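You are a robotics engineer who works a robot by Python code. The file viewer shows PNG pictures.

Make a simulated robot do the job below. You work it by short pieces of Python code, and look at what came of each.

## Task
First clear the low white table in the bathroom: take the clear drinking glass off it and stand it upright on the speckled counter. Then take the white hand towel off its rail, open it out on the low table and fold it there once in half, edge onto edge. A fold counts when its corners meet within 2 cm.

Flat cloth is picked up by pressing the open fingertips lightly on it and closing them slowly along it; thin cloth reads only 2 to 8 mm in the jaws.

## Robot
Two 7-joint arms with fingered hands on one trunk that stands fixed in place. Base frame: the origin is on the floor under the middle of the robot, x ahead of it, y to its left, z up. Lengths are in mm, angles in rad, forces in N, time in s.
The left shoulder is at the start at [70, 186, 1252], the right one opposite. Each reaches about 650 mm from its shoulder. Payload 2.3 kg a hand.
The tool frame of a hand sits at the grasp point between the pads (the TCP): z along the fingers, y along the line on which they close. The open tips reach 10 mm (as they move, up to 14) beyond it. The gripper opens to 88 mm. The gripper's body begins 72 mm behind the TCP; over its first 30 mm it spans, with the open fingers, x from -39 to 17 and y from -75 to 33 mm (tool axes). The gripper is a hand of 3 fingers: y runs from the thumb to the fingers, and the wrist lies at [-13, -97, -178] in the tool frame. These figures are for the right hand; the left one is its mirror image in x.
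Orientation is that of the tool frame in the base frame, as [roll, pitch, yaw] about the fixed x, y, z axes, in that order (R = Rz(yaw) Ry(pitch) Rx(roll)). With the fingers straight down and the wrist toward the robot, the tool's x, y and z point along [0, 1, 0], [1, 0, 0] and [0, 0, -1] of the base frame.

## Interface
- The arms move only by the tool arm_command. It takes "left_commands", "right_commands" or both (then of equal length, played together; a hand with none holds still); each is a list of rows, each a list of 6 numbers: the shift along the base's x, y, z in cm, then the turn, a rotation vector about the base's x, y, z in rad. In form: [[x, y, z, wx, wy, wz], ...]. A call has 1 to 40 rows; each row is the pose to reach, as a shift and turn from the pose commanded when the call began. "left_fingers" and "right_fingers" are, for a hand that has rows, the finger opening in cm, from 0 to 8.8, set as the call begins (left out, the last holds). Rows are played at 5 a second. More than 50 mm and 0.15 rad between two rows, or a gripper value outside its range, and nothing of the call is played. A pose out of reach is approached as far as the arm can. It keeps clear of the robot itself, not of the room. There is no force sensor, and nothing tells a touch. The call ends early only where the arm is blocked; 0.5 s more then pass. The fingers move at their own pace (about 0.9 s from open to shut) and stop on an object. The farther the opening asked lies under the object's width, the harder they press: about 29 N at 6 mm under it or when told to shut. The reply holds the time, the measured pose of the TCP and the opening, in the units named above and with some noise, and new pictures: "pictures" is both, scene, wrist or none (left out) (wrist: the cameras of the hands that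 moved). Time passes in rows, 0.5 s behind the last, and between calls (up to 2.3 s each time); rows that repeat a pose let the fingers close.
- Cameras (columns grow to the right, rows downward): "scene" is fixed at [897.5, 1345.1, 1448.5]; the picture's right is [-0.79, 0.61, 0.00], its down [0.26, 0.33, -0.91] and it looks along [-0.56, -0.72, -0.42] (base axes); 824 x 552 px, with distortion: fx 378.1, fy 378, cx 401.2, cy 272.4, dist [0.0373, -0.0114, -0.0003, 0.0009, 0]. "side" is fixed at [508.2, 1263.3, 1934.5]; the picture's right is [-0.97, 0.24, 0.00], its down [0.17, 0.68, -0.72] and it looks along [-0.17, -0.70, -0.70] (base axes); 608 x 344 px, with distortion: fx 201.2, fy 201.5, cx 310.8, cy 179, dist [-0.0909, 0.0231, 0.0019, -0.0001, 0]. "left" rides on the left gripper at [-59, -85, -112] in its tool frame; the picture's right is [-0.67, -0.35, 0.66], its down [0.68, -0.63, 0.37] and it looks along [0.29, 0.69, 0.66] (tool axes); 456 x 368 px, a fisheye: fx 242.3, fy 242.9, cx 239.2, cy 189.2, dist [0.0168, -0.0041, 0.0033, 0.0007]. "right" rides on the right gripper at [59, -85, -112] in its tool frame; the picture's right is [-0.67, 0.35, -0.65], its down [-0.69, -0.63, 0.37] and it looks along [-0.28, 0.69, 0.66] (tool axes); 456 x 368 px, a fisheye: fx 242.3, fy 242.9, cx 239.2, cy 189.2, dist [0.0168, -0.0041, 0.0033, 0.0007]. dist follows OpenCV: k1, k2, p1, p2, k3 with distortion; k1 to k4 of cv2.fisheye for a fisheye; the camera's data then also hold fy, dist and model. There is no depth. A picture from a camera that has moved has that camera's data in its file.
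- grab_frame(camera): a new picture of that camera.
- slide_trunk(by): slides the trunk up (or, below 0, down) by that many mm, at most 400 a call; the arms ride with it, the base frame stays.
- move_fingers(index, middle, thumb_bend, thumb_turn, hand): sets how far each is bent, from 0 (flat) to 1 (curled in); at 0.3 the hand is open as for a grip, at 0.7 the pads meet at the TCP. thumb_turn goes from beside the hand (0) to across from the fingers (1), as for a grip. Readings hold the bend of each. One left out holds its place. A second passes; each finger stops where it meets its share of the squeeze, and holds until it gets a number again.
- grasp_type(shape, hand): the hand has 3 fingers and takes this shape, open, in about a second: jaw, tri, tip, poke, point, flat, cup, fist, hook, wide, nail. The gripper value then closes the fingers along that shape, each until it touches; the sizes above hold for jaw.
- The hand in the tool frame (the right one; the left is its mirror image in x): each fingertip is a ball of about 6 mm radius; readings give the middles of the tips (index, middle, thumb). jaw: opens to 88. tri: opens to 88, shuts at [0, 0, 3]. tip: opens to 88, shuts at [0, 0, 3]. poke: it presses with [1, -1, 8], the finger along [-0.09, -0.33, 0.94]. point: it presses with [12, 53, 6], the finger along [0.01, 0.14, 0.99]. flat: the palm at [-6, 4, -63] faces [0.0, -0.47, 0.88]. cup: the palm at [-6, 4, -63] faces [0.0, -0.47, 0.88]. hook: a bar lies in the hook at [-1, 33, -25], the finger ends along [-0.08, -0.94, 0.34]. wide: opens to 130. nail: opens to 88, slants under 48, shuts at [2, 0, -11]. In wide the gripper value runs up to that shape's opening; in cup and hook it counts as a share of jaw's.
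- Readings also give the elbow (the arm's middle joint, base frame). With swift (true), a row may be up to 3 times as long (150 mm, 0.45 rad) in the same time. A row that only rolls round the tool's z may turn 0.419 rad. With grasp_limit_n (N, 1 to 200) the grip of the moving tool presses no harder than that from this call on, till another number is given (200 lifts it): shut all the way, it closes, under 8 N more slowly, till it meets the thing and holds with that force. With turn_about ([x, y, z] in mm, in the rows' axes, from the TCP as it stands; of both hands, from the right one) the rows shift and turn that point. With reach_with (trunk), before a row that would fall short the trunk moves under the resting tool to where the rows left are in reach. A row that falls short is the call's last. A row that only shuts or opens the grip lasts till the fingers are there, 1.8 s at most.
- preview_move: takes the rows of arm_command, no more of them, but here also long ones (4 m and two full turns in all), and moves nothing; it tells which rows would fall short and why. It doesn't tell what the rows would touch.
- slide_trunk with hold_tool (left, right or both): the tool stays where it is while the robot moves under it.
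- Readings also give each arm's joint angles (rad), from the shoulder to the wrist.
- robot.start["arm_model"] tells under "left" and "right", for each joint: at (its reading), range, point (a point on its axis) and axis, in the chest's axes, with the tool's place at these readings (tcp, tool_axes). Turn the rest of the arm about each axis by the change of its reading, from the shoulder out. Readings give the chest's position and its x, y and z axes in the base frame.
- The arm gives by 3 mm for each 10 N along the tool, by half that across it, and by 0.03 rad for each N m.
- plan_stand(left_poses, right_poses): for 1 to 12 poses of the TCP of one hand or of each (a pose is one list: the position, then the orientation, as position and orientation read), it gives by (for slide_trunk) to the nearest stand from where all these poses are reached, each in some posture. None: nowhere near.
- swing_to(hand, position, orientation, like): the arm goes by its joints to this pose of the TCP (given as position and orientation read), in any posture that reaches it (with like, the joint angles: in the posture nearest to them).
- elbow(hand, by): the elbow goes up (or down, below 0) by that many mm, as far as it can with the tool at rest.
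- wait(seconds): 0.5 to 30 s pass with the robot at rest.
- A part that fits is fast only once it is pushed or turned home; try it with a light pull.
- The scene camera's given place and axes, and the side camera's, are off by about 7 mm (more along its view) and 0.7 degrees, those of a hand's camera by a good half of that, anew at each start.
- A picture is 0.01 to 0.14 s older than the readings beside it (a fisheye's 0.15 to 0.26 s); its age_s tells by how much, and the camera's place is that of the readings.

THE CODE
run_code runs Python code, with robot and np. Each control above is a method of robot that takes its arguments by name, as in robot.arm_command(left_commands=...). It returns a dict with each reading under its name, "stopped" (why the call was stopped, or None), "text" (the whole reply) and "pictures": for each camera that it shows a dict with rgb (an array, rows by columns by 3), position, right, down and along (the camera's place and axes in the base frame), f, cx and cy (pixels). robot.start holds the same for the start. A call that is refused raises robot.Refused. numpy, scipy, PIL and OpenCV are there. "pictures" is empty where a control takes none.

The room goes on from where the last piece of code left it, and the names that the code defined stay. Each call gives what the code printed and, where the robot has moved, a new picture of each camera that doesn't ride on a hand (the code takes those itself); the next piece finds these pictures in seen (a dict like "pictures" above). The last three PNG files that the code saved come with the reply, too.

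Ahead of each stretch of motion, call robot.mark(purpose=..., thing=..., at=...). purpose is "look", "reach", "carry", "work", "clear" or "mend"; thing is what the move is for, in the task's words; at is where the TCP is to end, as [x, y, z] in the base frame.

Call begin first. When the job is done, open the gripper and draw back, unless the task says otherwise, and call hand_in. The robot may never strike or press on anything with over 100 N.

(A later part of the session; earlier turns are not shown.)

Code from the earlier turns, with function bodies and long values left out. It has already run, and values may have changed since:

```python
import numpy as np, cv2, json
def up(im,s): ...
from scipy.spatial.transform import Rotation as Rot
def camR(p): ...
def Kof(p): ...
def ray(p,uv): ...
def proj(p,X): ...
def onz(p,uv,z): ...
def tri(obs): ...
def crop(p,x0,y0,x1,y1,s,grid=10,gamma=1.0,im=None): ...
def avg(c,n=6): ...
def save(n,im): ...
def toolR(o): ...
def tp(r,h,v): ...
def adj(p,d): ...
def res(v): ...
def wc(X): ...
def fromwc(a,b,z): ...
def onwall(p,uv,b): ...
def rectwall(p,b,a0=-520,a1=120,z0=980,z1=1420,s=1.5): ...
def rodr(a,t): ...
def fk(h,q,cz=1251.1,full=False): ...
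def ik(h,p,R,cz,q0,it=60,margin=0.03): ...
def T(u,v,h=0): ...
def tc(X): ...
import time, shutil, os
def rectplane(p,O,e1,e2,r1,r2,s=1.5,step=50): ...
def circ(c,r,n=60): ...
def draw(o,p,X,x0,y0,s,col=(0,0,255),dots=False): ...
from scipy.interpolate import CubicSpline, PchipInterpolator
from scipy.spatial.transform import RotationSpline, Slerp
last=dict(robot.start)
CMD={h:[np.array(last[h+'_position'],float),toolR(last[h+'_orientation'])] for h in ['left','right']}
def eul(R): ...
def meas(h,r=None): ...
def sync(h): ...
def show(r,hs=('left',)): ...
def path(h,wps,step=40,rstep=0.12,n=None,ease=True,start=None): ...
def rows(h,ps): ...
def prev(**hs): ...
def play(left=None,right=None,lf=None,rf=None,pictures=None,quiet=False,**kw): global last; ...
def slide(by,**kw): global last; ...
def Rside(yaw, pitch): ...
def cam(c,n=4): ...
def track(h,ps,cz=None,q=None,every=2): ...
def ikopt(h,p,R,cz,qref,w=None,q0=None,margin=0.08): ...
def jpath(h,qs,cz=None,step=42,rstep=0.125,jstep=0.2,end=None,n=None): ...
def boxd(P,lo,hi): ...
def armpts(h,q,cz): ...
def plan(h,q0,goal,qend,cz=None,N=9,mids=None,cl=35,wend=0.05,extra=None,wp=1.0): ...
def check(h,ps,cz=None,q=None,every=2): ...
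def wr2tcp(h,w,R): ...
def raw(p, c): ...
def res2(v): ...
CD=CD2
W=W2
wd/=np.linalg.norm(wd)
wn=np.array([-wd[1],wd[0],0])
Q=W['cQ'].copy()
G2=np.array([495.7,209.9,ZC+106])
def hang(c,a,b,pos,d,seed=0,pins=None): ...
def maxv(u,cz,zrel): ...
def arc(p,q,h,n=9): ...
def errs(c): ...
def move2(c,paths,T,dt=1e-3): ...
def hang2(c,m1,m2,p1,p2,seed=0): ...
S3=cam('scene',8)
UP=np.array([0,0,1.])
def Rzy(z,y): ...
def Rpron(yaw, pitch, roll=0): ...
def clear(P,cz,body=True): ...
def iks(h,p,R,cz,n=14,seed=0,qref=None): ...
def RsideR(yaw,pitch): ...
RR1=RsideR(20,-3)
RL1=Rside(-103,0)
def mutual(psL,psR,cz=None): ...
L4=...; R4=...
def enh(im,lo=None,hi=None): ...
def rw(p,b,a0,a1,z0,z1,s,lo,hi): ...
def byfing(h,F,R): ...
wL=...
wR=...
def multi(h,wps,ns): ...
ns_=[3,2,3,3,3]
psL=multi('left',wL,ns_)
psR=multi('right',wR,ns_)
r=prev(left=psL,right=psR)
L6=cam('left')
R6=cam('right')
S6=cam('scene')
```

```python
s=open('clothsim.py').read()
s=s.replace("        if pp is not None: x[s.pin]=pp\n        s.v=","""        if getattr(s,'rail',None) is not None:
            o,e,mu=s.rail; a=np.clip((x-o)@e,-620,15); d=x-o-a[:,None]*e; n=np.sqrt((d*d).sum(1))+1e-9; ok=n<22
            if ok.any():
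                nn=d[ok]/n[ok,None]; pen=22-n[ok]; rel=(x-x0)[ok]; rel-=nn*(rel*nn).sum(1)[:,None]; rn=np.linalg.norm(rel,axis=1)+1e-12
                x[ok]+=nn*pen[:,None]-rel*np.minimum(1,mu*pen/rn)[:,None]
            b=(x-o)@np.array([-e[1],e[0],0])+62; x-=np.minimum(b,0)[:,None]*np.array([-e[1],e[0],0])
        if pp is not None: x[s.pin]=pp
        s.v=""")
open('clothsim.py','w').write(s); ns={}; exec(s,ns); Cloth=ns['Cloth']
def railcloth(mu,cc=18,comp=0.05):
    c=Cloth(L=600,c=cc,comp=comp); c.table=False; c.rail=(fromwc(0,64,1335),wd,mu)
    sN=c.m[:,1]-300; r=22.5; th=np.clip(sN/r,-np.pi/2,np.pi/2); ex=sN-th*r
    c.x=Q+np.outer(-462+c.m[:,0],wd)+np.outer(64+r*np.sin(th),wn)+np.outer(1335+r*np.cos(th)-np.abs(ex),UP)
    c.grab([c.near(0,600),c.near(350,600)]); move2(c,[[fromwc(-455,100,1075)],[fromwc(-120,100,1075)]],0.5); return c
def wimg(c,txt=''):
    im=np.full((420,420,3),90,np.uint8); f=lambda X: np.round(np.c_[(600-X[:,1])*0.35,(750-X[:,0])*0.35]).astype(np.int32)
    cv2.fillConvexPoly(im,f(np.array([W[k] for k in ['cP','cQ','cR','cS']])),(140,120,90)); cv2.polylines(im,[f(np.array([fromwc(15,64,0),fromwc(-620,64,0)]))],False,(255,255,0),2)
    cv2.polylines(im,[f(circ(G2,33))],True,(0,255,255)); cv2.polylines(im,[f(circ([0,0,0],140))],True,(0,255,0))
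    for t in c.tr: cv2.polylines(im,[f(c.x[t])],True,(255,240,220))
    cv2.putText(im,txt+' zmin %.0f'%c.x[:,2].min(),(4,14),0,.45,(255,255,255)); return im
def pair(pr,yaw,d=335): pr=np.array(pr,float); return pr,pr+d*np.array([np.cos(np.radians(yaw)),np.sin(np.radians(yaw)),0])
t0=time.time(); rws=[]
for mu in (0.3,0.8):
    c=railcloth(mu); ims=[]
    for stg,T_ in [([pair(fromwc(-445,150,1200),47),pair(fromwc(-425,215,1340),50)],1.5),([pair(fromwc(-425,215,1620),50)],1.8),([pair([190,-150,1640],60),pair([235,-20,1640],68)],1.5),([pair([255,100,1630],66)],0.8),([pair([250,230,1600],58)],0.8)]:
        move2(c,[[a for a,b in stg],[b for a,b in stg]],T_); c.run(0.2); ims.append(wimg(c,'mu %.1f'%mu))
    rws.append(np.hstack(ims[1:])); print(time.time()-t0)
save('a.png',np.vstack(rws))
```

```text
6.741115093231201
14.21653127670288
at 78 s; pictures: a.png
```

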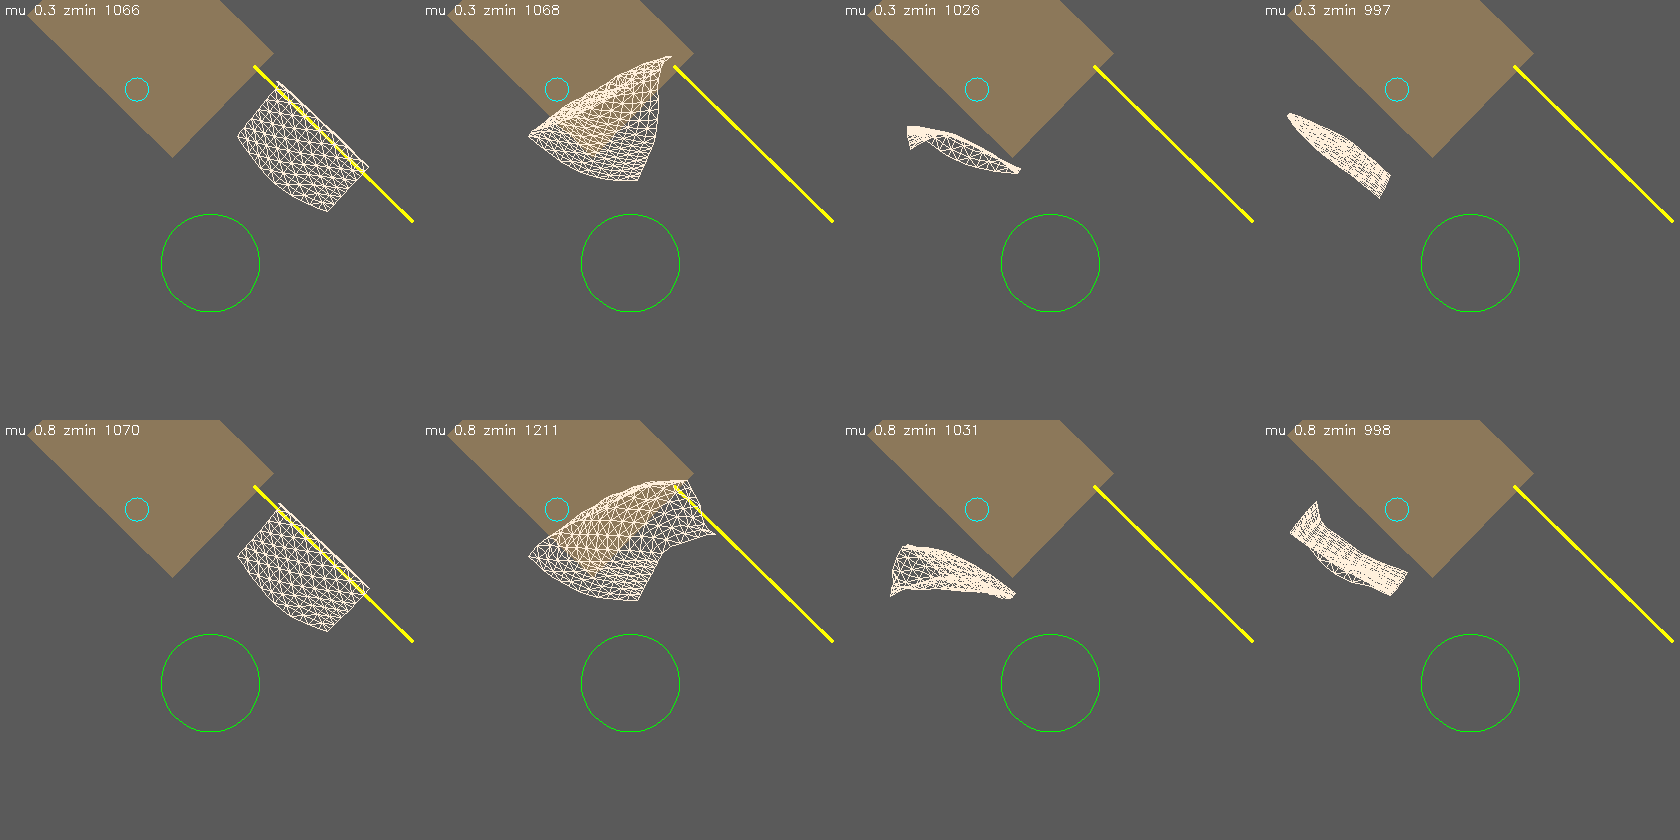

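```python
TOWEL=False
sync('left'); sync('right')
cz=1000.
def roll(R,deg): return R@Rot.from_rotvec([0,0,np.radians(deg)]).as_matrix()
wRA=[(fromwc(-437,135,cz+200),RsideR(20,-18)),(fromwc(-412,190,cz+385),RsideR(22,-38))]
wLA=[(fromwc(-135,140,cz+200),Rside(-94,-8)),(fromwc(-110,220,cz+385),Rside(-80,-22))]
def both(wL,wR,step=36,rstep=0.12,ease=True,sL=None,sR=None):
    # synchronised: same knots for both hands
    SL=[sL or tuple(CMD['left'])]+wL; SR=[sR or tuple(CMD['right'])]+wR
    PL,PR=np.array([a for a,b in SL],float),np.array([a for a,b in SR],float); RL,RR=Rot.from_matrix([b for a,b in SL]),Rot.from_matrix([b for a,b in SR])
    def seg(PL,PR,RL,RR): return np.maximum.reduce([np.linalg.norm(np.diff(PL,axis=0),axis=1)/step,np.linalg.norm(np.diff(PR,axis=0),axis=1)/step,(RL[1:]*RL[:-1].inv()).magnitude()/rstep,(RR[1:]*RR[:-1].inv()).magnitude()/rstep])+1e-6
    s=np.r_[0,np.cumsum(seg(PL,PR,RL,RR))]; fl,fr_,gl,gr=PchipInterpolator(s,PL,axis=0),PchipInterpolator(s,PR,axis=0),Slerp(s,RL),Slerp(s,RR)
    ss=np.linspace(0,s[-1],600); ss[-1]=s[-1]; cum=np.r_[0,np.cumsum(seg(fl(ss),fr_(ss),gl(ss),gr(ss)))]
    N=max(1,int(np.ceil(cum[-1]+(1.5 if ease else 0)))); v=np.ones(N)
    if ease and N>=4: v[0]=.5; v[-1]=.35; v[-2]=.75
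    si=np.clip(np.interp(np.cumsum(v)/v.sum()*cum[-1],cum,ss),0,s[-1])
    return [(fl(x),gl(x).as_matrix()) for x in si],[(fr_(x),gr(x).as_matrix()) for x in si]
def gaps(a,b): return [round(float(np.linalg.norm(p[0]-q[0]))) for p,q in zip(a,b)]
psL,psR=both(wLA,wRA); print(len(psL),gaps(psL,psR)); prev(left=psL,right=psR)
qrA=check('right',psR,every=3); qlA=check('left',psL,every=3)
c2=1275.; dz=np.array([0,0,c2-cz]); Z=lambda x,y,r: np.array([x,y,c2+r])
wRB=[(Z(180,-225,400),RsideR(35,-38)),(Z(265,-50,380),RsideR(60,-28)),(Z(285,110,340),roll(RsideR(85,-15),15)),(Z(255,225,200),roll(RsideR(95,0),50)),(Z(235,255,-20),Rpron(90,-10,180)),(Z(215,265,-170),Rpron(92,-2,180))]
wLB=[(Z(300,55,400),Rside(-62,-25)),(Z(360,240,380),Rside(-32,-12)),(Z(395,395,340),Rside(-8,0)),(Z(400,495,200),Rside(5,15)),(Z(410,505,-20),Rside(10,25)),(Z(410,500,-170),Rside(10,32))]
pL,pR=both(wLB,wRB,sL=(psL[-1][0]+dz,psL[-1][1]),sR=(psR[-1][0]+dz,psR[-1][1])); print(len(pL),gaps(pL,pR))
check('right',pR,cz=c2,q=qrA,every=3); check('left',pL,cz=c2,q=qlA,every=3)
```

```text
12 [294, 297, 299, 301, 302, 303, 304, 304, 305, 304, 304, 303]
every row is in reach
left fingertips at the last pose, as now bent (base frame): [[366.0, -106.0, 1393.0], [363.0, -112.0, 1379.0], [357.0, -110.0, 1388.0]]
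right fingertips at the last pose, as now bent (base frame): [[171.0, -344.0, 1392.0], [180.0, -340.0, 1380.0], [172.0, -337.0, 1388.0]]
1 [ 217. -416. 1082.] [2.71, 2.5, 1.95, 2.35, -1.54, -1.32, 1.56] e 0 0.00 elb [  -8. -340.  848.] clear 54 (0)
4 [ 199. -403. 1173.] [2.62, 2.2, 2.17, 2.28, -1.59, -1.35, 1.91] e 0 0.00 elb [  -0. -382.  903.] clear 75 (0)
7 [ 186. -383. 1264.] [2.49, 1.82, 2.42, 2.16, -1.76, -1.47, 2.2] e 0 0.00 elb [  32. -411.  977.] clear 58 (0)
10 [ 176. -354. 1353.] [2.54, 1.32, 2.53, 1.98, -2.1, -1.71, 2.31] e 0 0.00 elb [  94. -404. 1068.] clear 40 (0)
12 [ 174. -342. 1385.] [2.6, 1.17, 2.5, 1.89, -2.23, -1.74, 2.33] e 0 0.00 elb [ 107. -391. 1097.] clear 56 (0)
min clear 31
1 [ 426. -210. 1079.] [1.52, 0.04, 1.92, 1.4, -2.24, -0.37, 2.11] e 0 0.00 elb [300. 174. 996.] clear 52 (0)
4 [ 409. -187. 1173.] [1.62, 0.02, 2.15, 1.52, -2.41, -0.67, 2.33] e 0 0.00 elb [ 299.  172. 1024.] clear 83 (0)
7 [ 390. -158. 1265.] [1.81, 0.0, 2.29, 1.51, -2.46, -0.88, 2.48] e 0 0.00 elb [ 289.  169. 1069.] clear 69 (0)
10 [ 371. -121. 1353.] [2.04, -0.02, 2.4, 1.36, -2.46, -1.01, 2.54] e 0 0.00 elb [ 266.  166. 1120.] clear 80 (0)
12 [ 364. -105. 1385.] [2.14, -0.03, 2.44, 1.27, -2.45, -1.04, 2.54] e 0 0.00 elb [ 253.  164. 1138.] clear 93 (6)
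min clear 52
34 [301, 299, 298, 299, 302, 307, 308, 307, 306, 305, 305, 306, 307, 307, 307, 306, 305, 305, 306, 307, 307, 307, 306, 305, 305, 305, 305, 305, 305, 305, 305, 305, 305, 305]
1 [ 174. -333. 1663.] [2.61, 1.14, 2.5, 1.89, -2.23, -1.75, 2.35] e 0 0.00 elb [ 109. -388. 1377.] clear 85 (8)
4 [ 177. -266. 1673.] [2.65, 0.95, 2.47, 1.91, -2.22, -1.84, 2.53] e 0 0.00 elb [ 122. -364. 1411.] clear 102 (8)
7 [ 197. -179. 1673.] [2.62, 0.75, 2.46, 1.94, -2.19, -1.85, 2.74] e 0 0.00 elb [ 143. -332. 1437.] clear 77 (5)
10 [ 251.  -88. 1661.] [2.45, 0.58, 2.4, 1.94, -2.25, -1.67, 2.87] e 0 0.00 elb [ 184. -298. 1440.] clear 43 (6)
13 [ 275.    9. 1645.] [2.36, 0.36, 2.38, 1.79, -2.2, -1.49, 2.91] e 0 0.00 elb [ 213. -251. 1443.] clear 23 (6)
16 [ 285.   98. 1620.] [2.28, 0.14, 2.38, 1.57, -2.08, -1.29, 2.83] e 0 0.00 elb [ 233. -202. 1436.] clear 30 (6)
19 [ 276.  170. 1569.] [2.27, -0.08, 2.38, 1.37, -1.9, -1.31, 2.84] e 0 0.00 elb [ 233. -153. 1434.] clear 29 (6)
22 [ 257.  221. 1487.] [2.16, -0.23, 2.35, 1.34, -1.77, -1.34, 2.94] e 0 0.00 elb [ 243. -117. 1410.] clear 49 (6)
25 [ 246.  241. 1389.] [1.64, -0.37, 2.42, 1.54, -1.95, -1.42, 2.97] e 15 0.12 elb [ 276.  -89. 1307.] clear 83 (6)
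28 [ 238.  252. 1284.] [0.92, -0.37, 2.28, 1.84, -2.22, -1.36, 2.97] e 21 0.15 elb [ 244.  -87. 1162.] clear 76 (9)
31 [ 226.  261. 1179.] [0.52, -0.37, 2.1, 1.88, -2.52, -1.37, 2.97] e 7 0.04 elb [ 184.  -84. 1102.] clear 22 (8)
34 [ 215.  265. 1105.] [0.41, -0.33, 1.99, 1.78, -2.61, -1.28, 2.94] e 0 0.00 elb [ 163.  -93. 1086.] clear 8 (8)
min clear 8
1 [ 354.  -91. 1663.] [2.15, 0.01, 2.45, 1.34, -2.46, -1.11, 2.57] e 0 0.00 elb [ 252.  173. 1416.] clear 82 (6)
4 [ 307.    3. 1673.] [2.24, 0.24, 2.53, 1.64, -2.4, -1.46, 2.63] e 0 0.00 elb [ 236.  228. 1429.] clear 50 (6)
7 [ 309.  108. 1673.] [2.32, 0.51, 2.53, 1.68, -2.27, -1.62, 2.5] e 0 0.00 elb [ 209.  286. 1429.] clear 87 (6)
10 [ 347.  202. 1661.] [2.32, 0.68, 2.47, 1.58, -2.29, -1.65, 2.25] e 0 0.00 elb [ 195.  319. 1416.] clear 141 (6)
13 [ 375.  298. 1645.] [2.33, 0.8, 2.39, 1.43, -2.37, -1.64, 2.01] e 0 0.00 elb [ 181.  340. 1405.] clear 183 (9)
16 [ 394.  384. 1620.] [2.34, 0.88, 2.29, 1.29, -2.5, -1.59, 1.84] e 0 0.00 elb [ 174.  352. 1396.] clear 210 (9)
19 [ 398.  450. 1569.] [2.26, 1.03, 2.26, 1.31, -2.51, -1.58, 1.76] e 0 0.00 elb [ 163.  373. 1371.] clear 227 (8)
22 [ 400.  493. 1487.] [2.05, 1.27, 2.22, 1.51, -2.48, -1.56, 1.84] e 0 0.00 elb [ 139.  399. 1327.] clear 243 (8)
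25 [ 405.  501. 1389.] [1.78, 1.55, 2.11, 1.8, -2.43, -1.44, 2.12] e 0 0.00 elb [  92.  414. 1292.] clear 244 (8)
28 [ 410.  505. 1284.] [1.58, 1.71, 1.87, 1.97, -2.56, -1.27, 2.45] e 0 0.00 elb [  59.  416. 1282.] clear 240 (8)
31 [ 410.  504. 1179.] [1.4, 1.72, 1.61, 2.0, -2.79, -1.15, 2.78] e 0 0.00 elb [  59.  416. 1278.] clear 214 (1)
34 [ 410.  500. 1105.] [0.42, 1.65, 2.33, 1.9, -2.83, -1.09, 2.97] e 4 0.05 elb [  84.  415. 1283.] clear 202 (5)
min clear 50
at 78 s; pictures: scene, side
```

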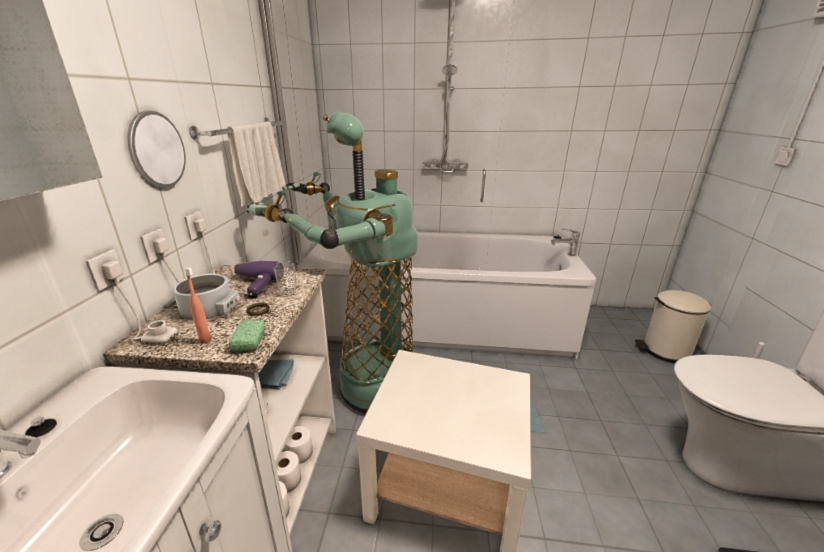

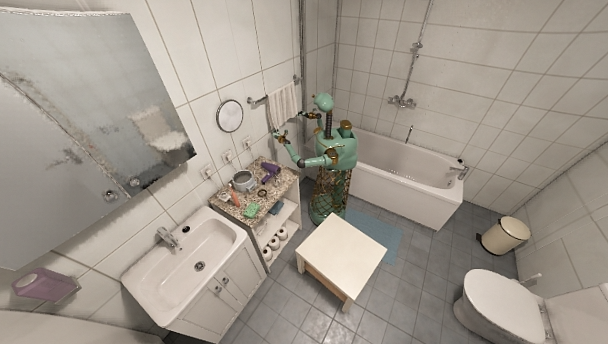

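```python
robot.mark(purpose='carry',thing='white hand towel',at=list(map(float,psL[-1][0]+dz)))
play(left=psL,right=psR)
S7=cam('scene',3)
ok=np.linalg.norm(meas('left')[0]-CMD['left'][0])<10 and np.linalg.norm(meas('right')[0]-CMD['right'][0])<10
print(last['left_fingertips'],last['right_fingertips'],last['trunk travel left (down, up)'])
L7=cam('left',2); R7=cam('right',2)
save('a.png',np.hstack([crop(L7,0,0,456,368,2),crop(R7,0,0,456,368,2)])); save('b.png',crop(S7,190,70,370,230,6))
```

```text
left p [ 364.6 -105.9 1385.4] err [ 0.8 -0.4  0.4] rot err 0.003 w 0.1 q [2.232, 0.072, 2.264, 1.293, -2.342, -0.967, 2.662] elbow [241.3, 184.2, 1154.6]
right p [ 169.9 -343.  1385.9] err [-3.6 -1.1  0.9] rot err 0.008 w 0.0 q [2.78, 1.211, 2.299, 1.887, -2.162, -1.703, 2.375] elbow [90.4, -394.0, 1094.7]
t 81.3 chest [3.5, -3.5, 1000.2] stopped None
[[-6.0, 2.6, 4.2], [9.0, -2.6, 3.3], [-0.7, -5.7, 3.2]] [[5.0, 0.9, 3.0], [-9.4, -0.2, 4.0], [1.0, -6.3, 3.1]] [-560.0, 280.0]
at 83 s; pictures: scene, side, a.png, b.png
```

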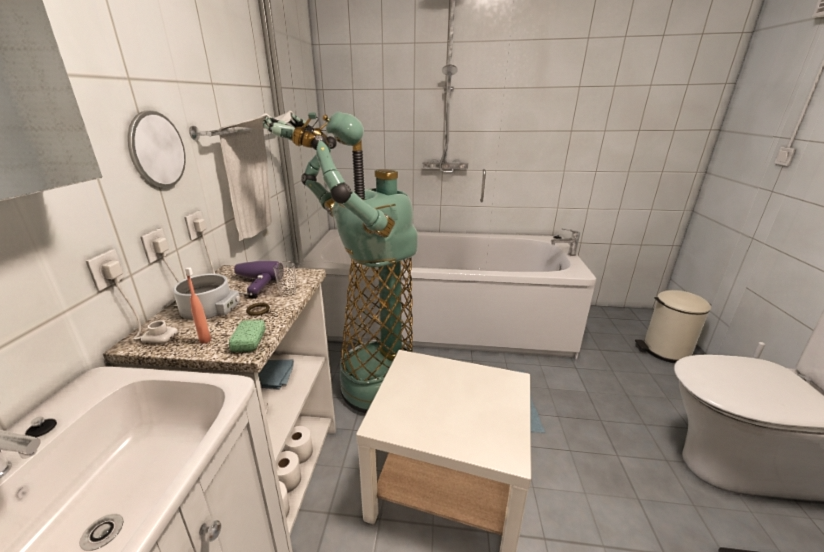

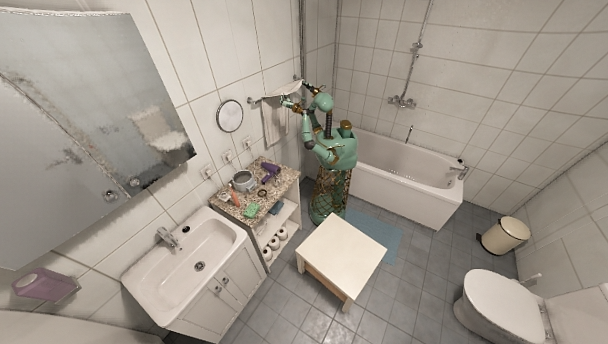

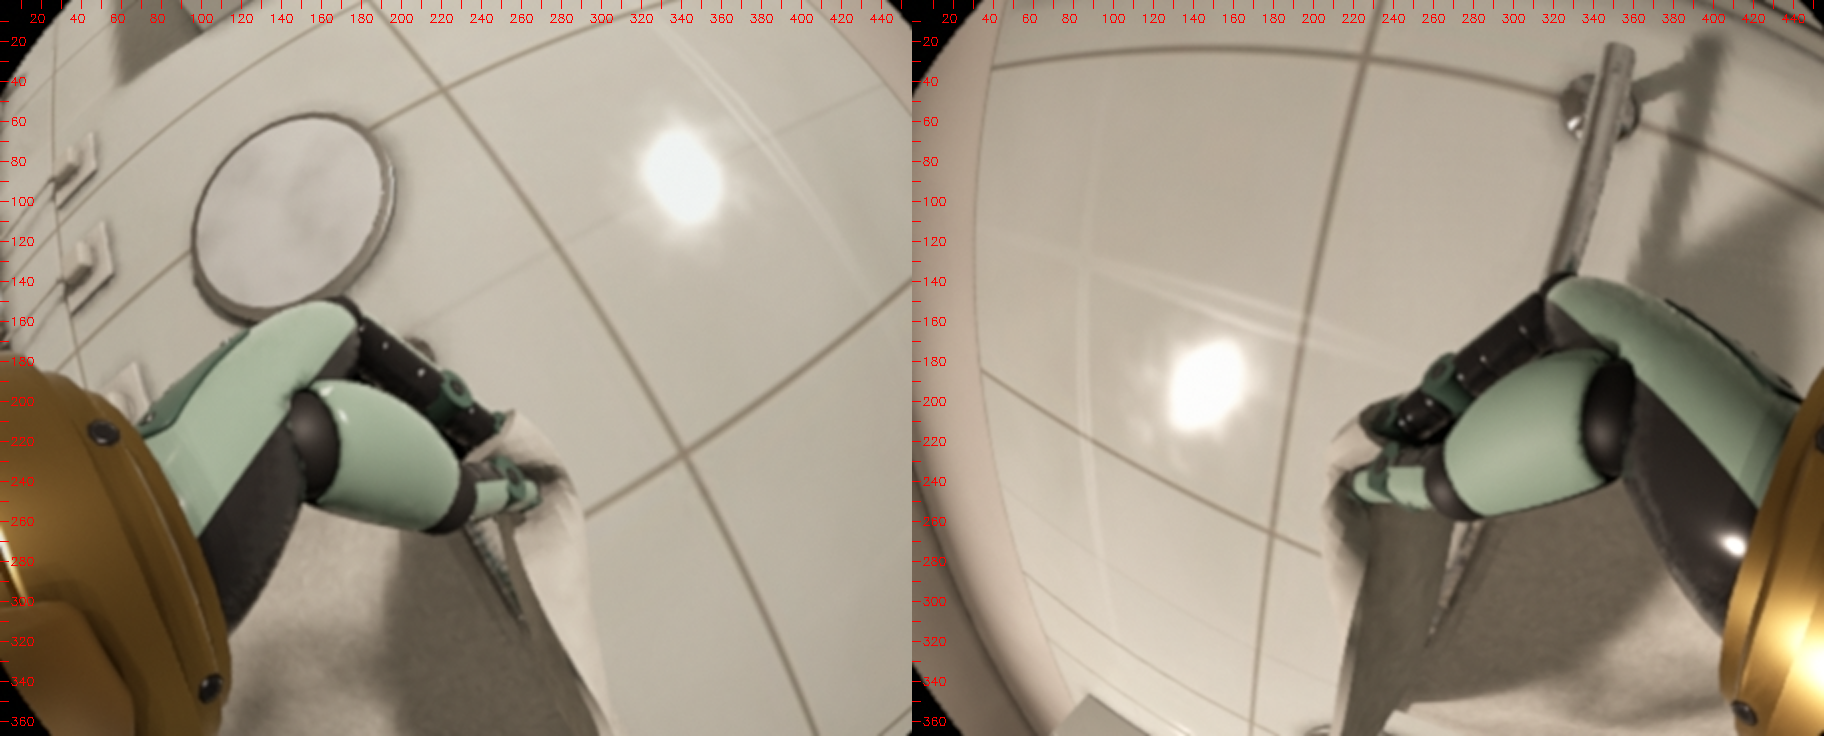

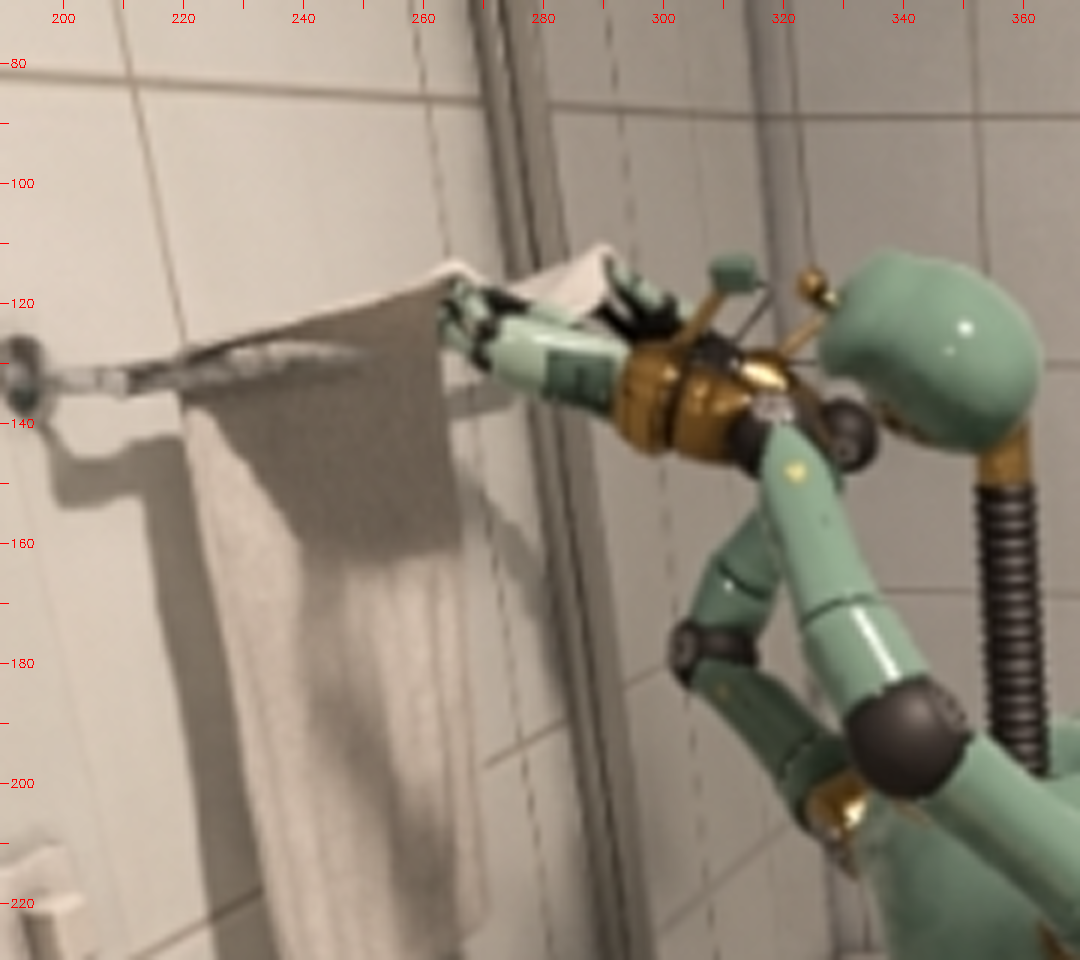

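```python
slide(275); sync('left'); sync('right')
print(last['left_fingertips'],last['right_fingertips'])
S8=cam('scene',3); L8=cam('left',2); R8=cam('right',2)
save('a.png',np.hstack([crop(L8,0,0,456,368,2),crop(R8,0,0,456,368,2)])); save('b.png',crop(S8,180,0,380,230,5))
```

```text
left p [ 364.6 -105.8 1661. ] err [ 0.8 -0.3  1. ] rot err 0.003 w 0.1 q [2.227, 0.07, 2.271, 1.295, -2.344, -0.97, 2.658] elbow [243.8, 181.0, 1427.9]
right p [ 167.8 -343.6 1660.2] err [-5.7 -1.7  0.2] rot err 0.008 w 0.0 q [2.784, 1.21, 2.299, 1.887, -2.161, -1.705, 2.375] elbow [89.3, -394.6, 1373.9]
t 87.1 chest [4.0, -3.9, 1275.3] stopped None
[[-6.0, 2.6, 4.2], [9.0, -2.6, 3.3], [-0.7, -5.7, 3.2]] [[5.0, 0.9, 3.0], [-9.4, -0.2, 4.0], [1.0, -6.3, 3.1]]
at 87 s; pictures: scene, side, a.png, b.png
```

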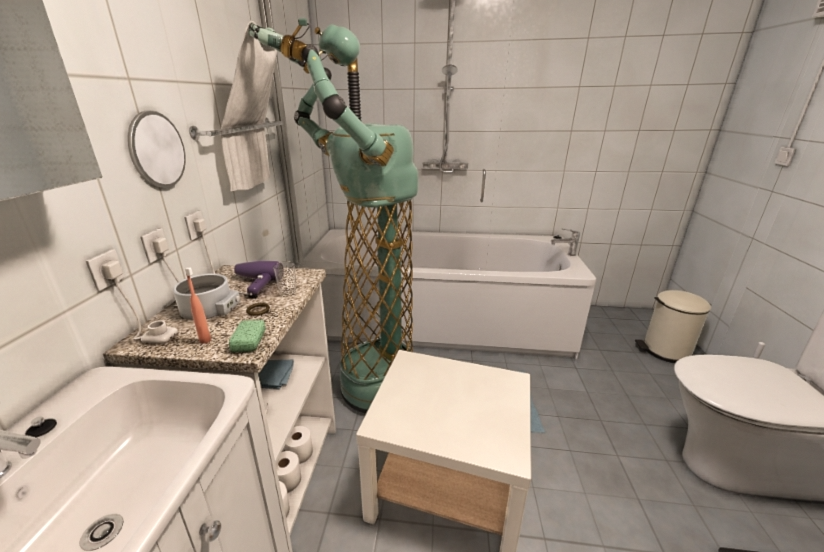

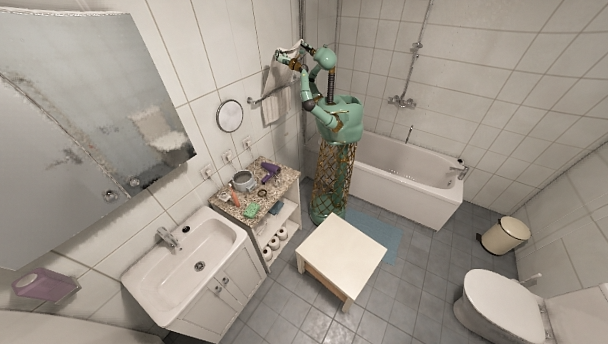

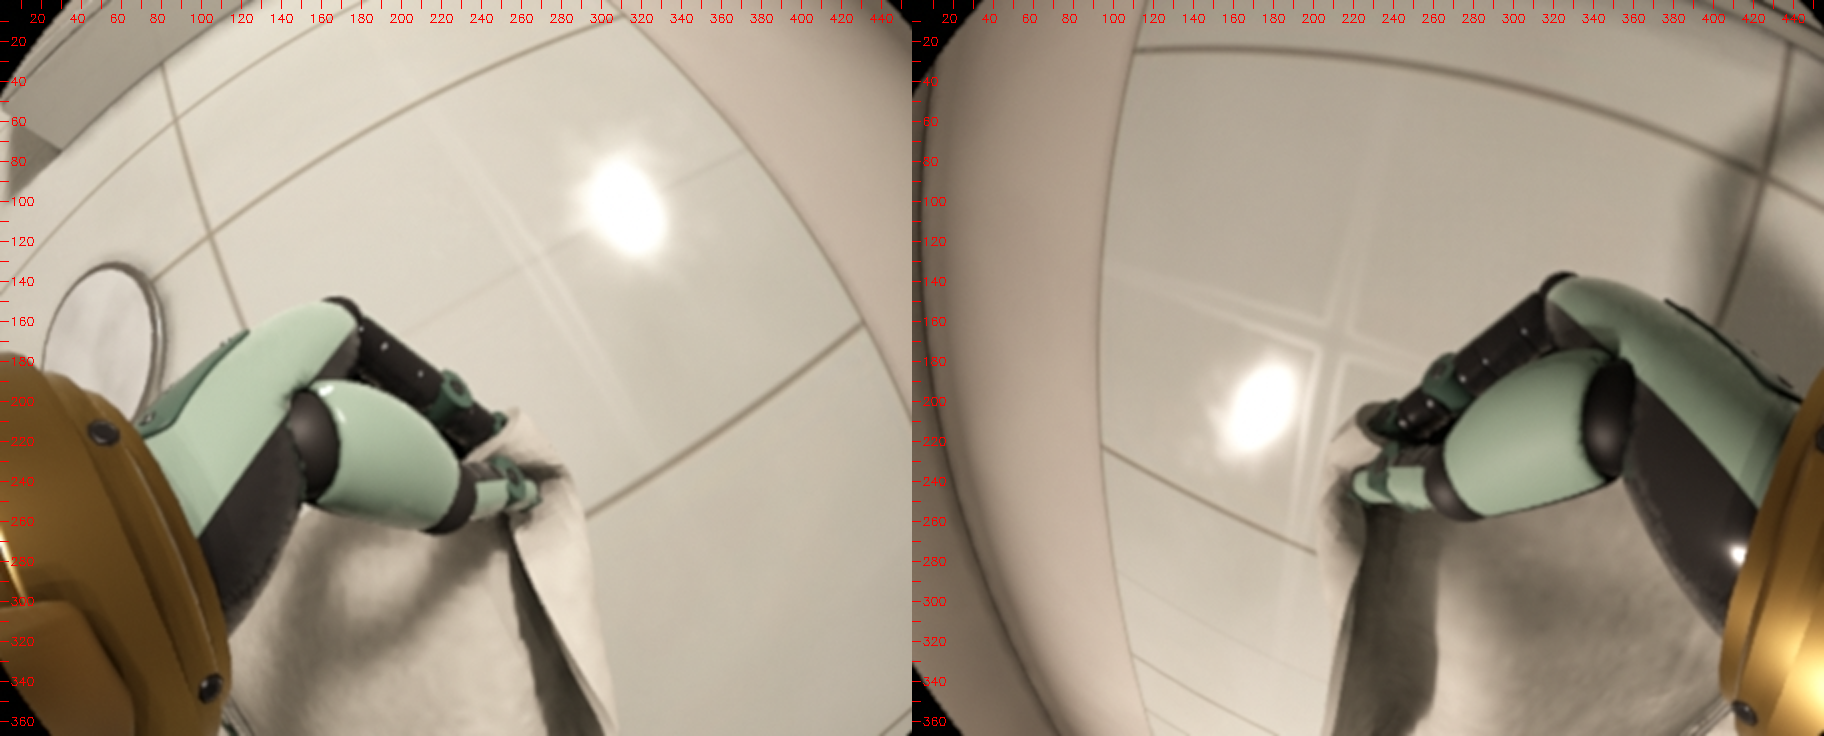

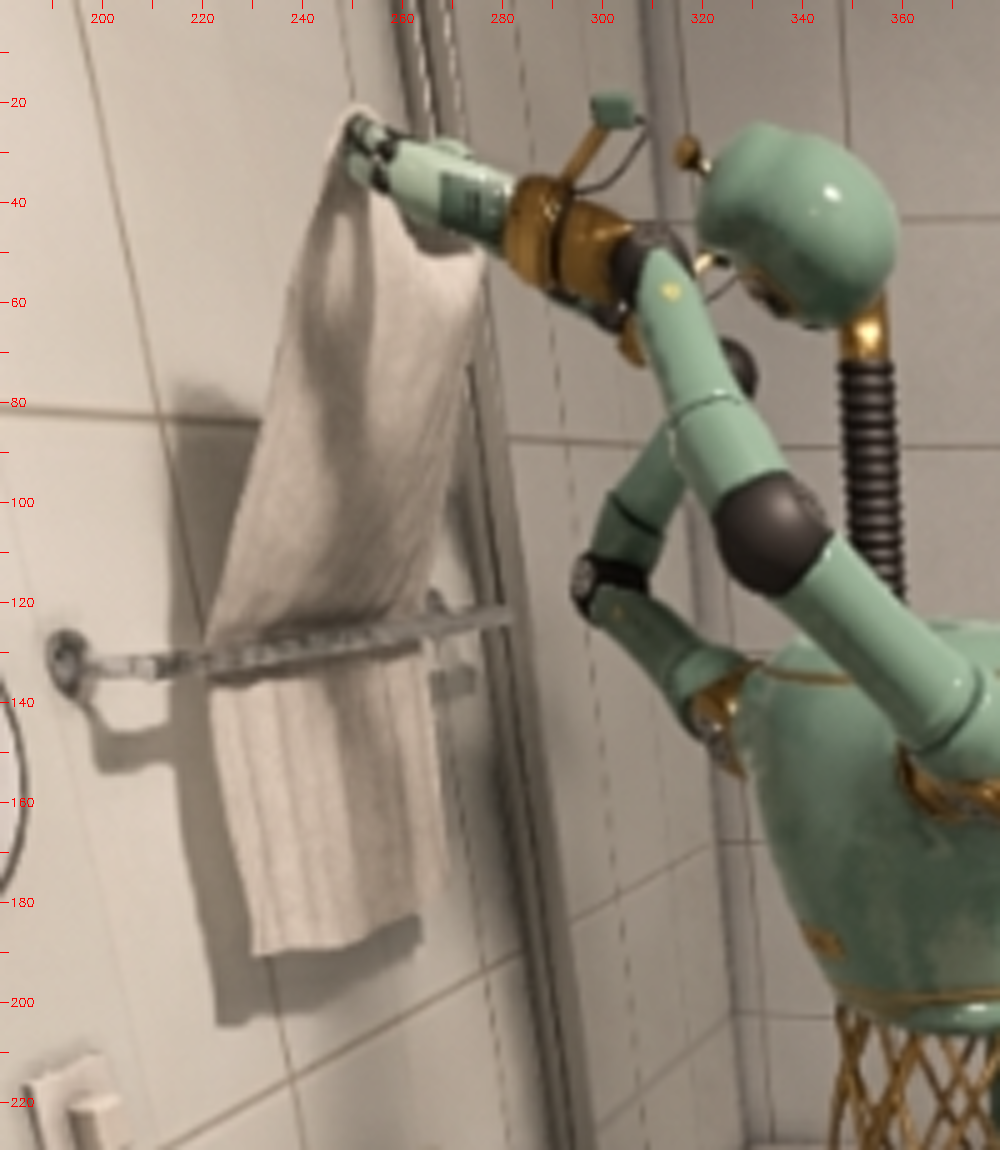

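```python
c2=1275.
def Raxis(h,yaw,pitch,rl):
    # wrist->TCP line heading yaw, pitched down by pitch; rl: 0 pronated, 90 handshake, 180 supinated
    v=np.array([-13 if h=='left' else 13,97,178.]); v/=np.linalg.norm(v)
    yt=np.array([0,1.,0]); yt-=v*(yt@v); yt/=np.linalg.norm(yt); Bt=np.c_[np.cross(yt,v),yt,v]
    Wd=Rpron(yaw,pitch,rl*(1 if h=='right' else -1))
    return Wd@Bt.T
pre_R=[(Z(150,-265,400),RsideR(28,-40)),(Z(215,-130,400),RsideR(45,-36)),(Z(280,10,375),roll(RsideR(70,-25),-10)),(Z(285,130,330),roll(RsideR(90,-12),-15)),(Z(255,230,190),roll(RsideR(105,0),-10)),(Z(235,265,0),Raxis('right',90,18,100))]
def tryR(u,v,zr,yaw,pit,rl,verbose=False):
    p=T(u,v); p[2]=c2+zr; R=Raxis('right',yaw,pit,rl)
    ps=path('right',pre_R+[(p,R)],step=48,rstep=0.145,ease=False)
    r=robot.preview_move(right_commands=rows('right',ps)); t=r['text'].split('\n')[0]
    return t[:170],len(ps),ps
t,n,ps=tryR(150,-60,-150,90,18,120); print(t,n); qq=check('right',ps,every=2)
for u,v in [(130,-30),(90,-20),(60,-10),(40,0)]:
    for zr in (-100,-220):
        p=T(u,v); p[2]=c2+zr; best=[]
        for yaw in range(85,135,5):
            for pit in (0,10,20,30):
                R=Raxis('right',yaw,pit,120); q,e,a=ik('right',p,R,c2,qq,margin=0.02)
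                if e<1 and a<0.01:
                    X,rr,_,_=armpts('right',q,c2); best.append(((np.hypot(X[:,0],X[:,1])-rr).min().round(),yaw,pit,q.round(2).tolist()))
        best.sort(reverse=True)
        for b in best[:2]: print(u,v,zr,b,tryR(u,v,zr,b[1],b[2],120)[0])
        if not best: print(u,v,zr,'none')
```

```text
right hand would fall short: row 9, 10, 11, 12, 13, 14, 15, 16, 17, 18, 19, 20, 21, 22 (row 9: the arm would meet the other arm; short by 22.0 mm and 0.07 rad; another po 22
1 [ 153. -299. 1671.] [2.84, 1.07, 2.3, 1.89, -2.17, -1.8, 2.48] e 0 0.00 elb [  92. -379. 1398.] clear 108 (8)
3 [ 168. -207. 1675.] [2.82, 0.85, 2.29, 1.94, -2.14, -1.85, 2.76] e 0 0.00 elb [ 108. -347. 1435.] clear 83 (5)
5 [ 217. -125. 1675.] [2.68, 0.68, 2.24, 1.94, -2.2, -1.73, 2.95] e 0 0.00 elb [ 141. -316. 1451.] clear 38 (6)
7 [ 264.  -42. 1663.] [2.5, 0.56, 2.19, 1.93, -2.3, -1.45, 2.97] e 0 0.00 elb [ 181. -292. 1447.] clear 27 (6)
9 [ 282.   47. 1640.] [2.38, 0.4, 2.13, 1.85, -2.37, -1.18, 2.92] e 0 0.00 elb [ 212. -258. 1442.] clear 30 (6)
11 [ 285.  132. 1604.] [2.28, 0.23, 2.07, 1.72, -2.37, -0.89, 2.8] e 0 0.00 elb [ 235. -219. 1432.] clear 49 (6)
13 [ 270.  196. 1535.] [2.18, 0.08, 1.99, 1.75, -2.45, -0.81, 2.83] e 0 0.00 elb [ 254. -184. 1414.] clear 55 (6)
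15 [ 253.  234. 1450.] [2.04, -0.01, 1.89, 1.83, -2.52, -0.75, 2.86] e 0 0.00 elb [ 271. -162. 1385.] clear 49 (6)
17 [ 243.  251. 1357.] [1.97, -0.05, 1.75, 1.86, -2.37, -0.67, 2.82] e 0 0.00 elb [ 279. -152. 1367.] clear 51 (6)
19 [ 234.  268. 1263.] [1.86, -0.14, 1.58, 1.79, -2.25, -0.56, 2.76] e 0 0.00 elb [ 284. -131. 1340.] clear 70 (6)
21 [ 223.  291. 1171.] [1.47, -0.26, 1.46, 1.7, -2.59, -0.61, 2.95] e 0 0.00 elb [ 284. -105. 1252.] clear 69 (6)
22 [ 218.  304. 1125.] [1.27, -0.31, 1.4, 1.58, -2.69, -0.58, 2.97] e 0 0.00 elb [ 270.  -94. 1209.] clear 70 (9)
min clear 27
130 -30 -100 (np.float64(228.0), 110, 10, [1.41, -0.38, 1.42, 1.37, -1.45, -0.19, 1.77]) right hand would fall short: row 9, 10, 11, 12, 13, 14, 15, 16, 17, 18, 19, 20, 21, 22 (row 9: the arm would meet the other arm; short by 20.0 mm and 0.07 rad; another po
130 -30 -100 (np.float64(227.0), 110, 0, [1.32, -0.38, 1.34, 1.32, -2.62, 0.1, 2.89]) right hand would fall short: row 9, 10, 11, 12, 13, 14, 15, 16, 17, 18, 19, 20, 21, 22, 23 (row 9: the arm would meet the other arm; short by 16.0 mm and 0.052 rad; anoth
130 -30 -220 (np.float64(194.0), 105, 20, [0.82, -0.38, 1.57, 1.21, -2.07, -0.5, 1.73]) right hand would fall short: row 9, 10, 11, 12, 13, 14, 15, 16, 17, 18, 19, 20, 21, 22, 23, 24 (row 9: the arm would meet the other arm; short by 14.0 mm and 0.052 rad; t
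130 -30 -220 (np.float64(193.0), 100, 20, [0.97, -0.38, 1.38, 1.29, -2.4, -0.4, 2.33]) right hand would fall short: row 9, 10, 11, 12, 13, 14, 15, 16, 17, 18, 19, 20, 21, 22, 23, 24 (row 9: the arm would meet the other arm; short by 14.0 mm and 0.052 rad; t
90 -20 -100 (np.float64(218.0), 115, 10, [1.51, -0.38, 1.33, 1.51, -1.54, -0.08, 1.95]) right hand would fall short: row 9, 10, 11, 12, 13, 14, 15, 16, 17, 18, 19, 20, 21, 22, 23 (row 9: the arm would meet the other arm; short by 10.0 mm and 0.035 rad; anoth
90 -20 -100 (np.float64(216.0), 115, 0, [1.31, -0.35, 1.33, 1.46, -2.64, 0.06, 2.88]) right hand would fall short: row 9, 10, 11, 12, 13, 14, 15, 16, 17, 18, 19, 20, 21, 22, 23 (row 9: the arm would meet the other arm; short by 22.0 mm and 0.07 rad; anothe
90 -20 -220 (np.float64(198.0), 115, 20, [0.98, -0.38, 1.4, 1.26, -1.7, -0.41, 1.55]) right hand would fall short: row 9, 10, 11, 12, 13, 14, 15, 16, 17, 18, 19, 20, 21, 22, 23, 24 (row 9: the arm would meet the other arm; short by 19.0 mm and 0.052 rad; t
90 -20 -220 (np.float64(195.0), 110, 20, [1.08, -0.38, 1.27, 1.36, -2.12, -0.29, 2.14]) right hand would fall short: row 9, 10, 11, 12, 13, 14, 15, 16, 17, 18, 19, 20, 21, 22, 23, 24 (row 9: the arm would meet the other arm; short by 19.0 mm and 0.052 rad; t
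60 -10 -100 (np.float64(210.0), 120, 10, [1.44, -0.38, 1.38, 1.56, -1.48, -0.16, 1.81]) right hand would fall short: row 9, 10, 11, 12, 13, 14, 15, 16, 17, 18, 19, 20, 21, 22, 23 (row 9: the arm would meet the other arm; short by 19.0 mm and 0.052 rad; anoth
60 -10 -100 (np.float64(208.0), 120, 0, [1.32, -0.37, 1.31, 1.51, -2.63, 0.09, 2.87]) right hand would fall short: row 9, 10, 11, 12, 13, 14, 15, 16, 17, 18, 19, 20, 21, 22, 23, 24 (row 9: the arm would meet the other arm; short by 11.0 mm and 0.035 rad; a
60 -10 -220 (np.float64(187.0), 115, 20, [1.06, -0.38, 1.25, 1.42, -2.07, -0.3, 2.07]) right hand would fall short: row 9, 10, 11, 12, 13, 14, 15, 16, 17, 18, 19, 20, 21, 22, 23, 24, 25 (row 9: the arm would meet the other arm; short by 6.0 mm and 0.017 rad
60 -10 -220 (np.float64(187.0), 115, 10, [1.04, -0.38, 1.13, 1.33, -2.84, 0.01, 2.85]) right hand would fall short: row 9, 10, 11, 12, 13, 14, 15, 16, 17, 18, 19, 20, 21, 22, 23, 24, 25 (row 9: the arm would meet the other arm; short by 6.0 mm and 0.017 rad
40 0 -100 (np.float64(191.0), 120, 10, [1.37, -0.38, 1.4, 1.64, -2.0, -0.23, 2.28]) right hand would fall short: row 9, 10, 11, 12, 13, 14, 15, 16, 17, 18, 19, 20, 21, 22, 23 (row 9: the arm would meet the other arm; short by 22.0 mm and 0.07 rad; anothe
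40 0 -100 (np.float64(191.0), 120, 0, [1.25, -0.36, 1.33, 1.59, -2.71, -0.02, 2.89]) right hand would fall short: row 9, 10, 11, 12, 13, 14, 15, 16, 17, 18, 19, 20, 21, 22, 23, 24 (row 9: the arm would meet the other arm; short by 11.0 mm and 0.035 rad; a
40 0 -220 (np.float64(178.0), 120, 20, [0.95, -0.38, 1.33, 1.41, -1.9, -0.41, 1.75]) right hand would fall short: row 9, 10, 11, 12, 13, 14, 15, 16, 17, 18, 19, 20, 21, 22, 23, 24, 25 (row 9: the arm would meet the other arm; short by 11.0 mm and 0.035 ra
40 0 -220 (np.float64(173.0), 115, 20, [1.02, -0.38, 1.25, 1.49, -2.32, -0.36, 2.28]) right hand would fall short: row 9, 10, 11, 12, 13, 14, 15, 16, 17, 18, 19, 20, 21, 22, 23, 24, 25 (row 9: the arm would meet the other arm; short by 11.0 mm and 0.035 ra
at 87 s; pictures: scene, side
```

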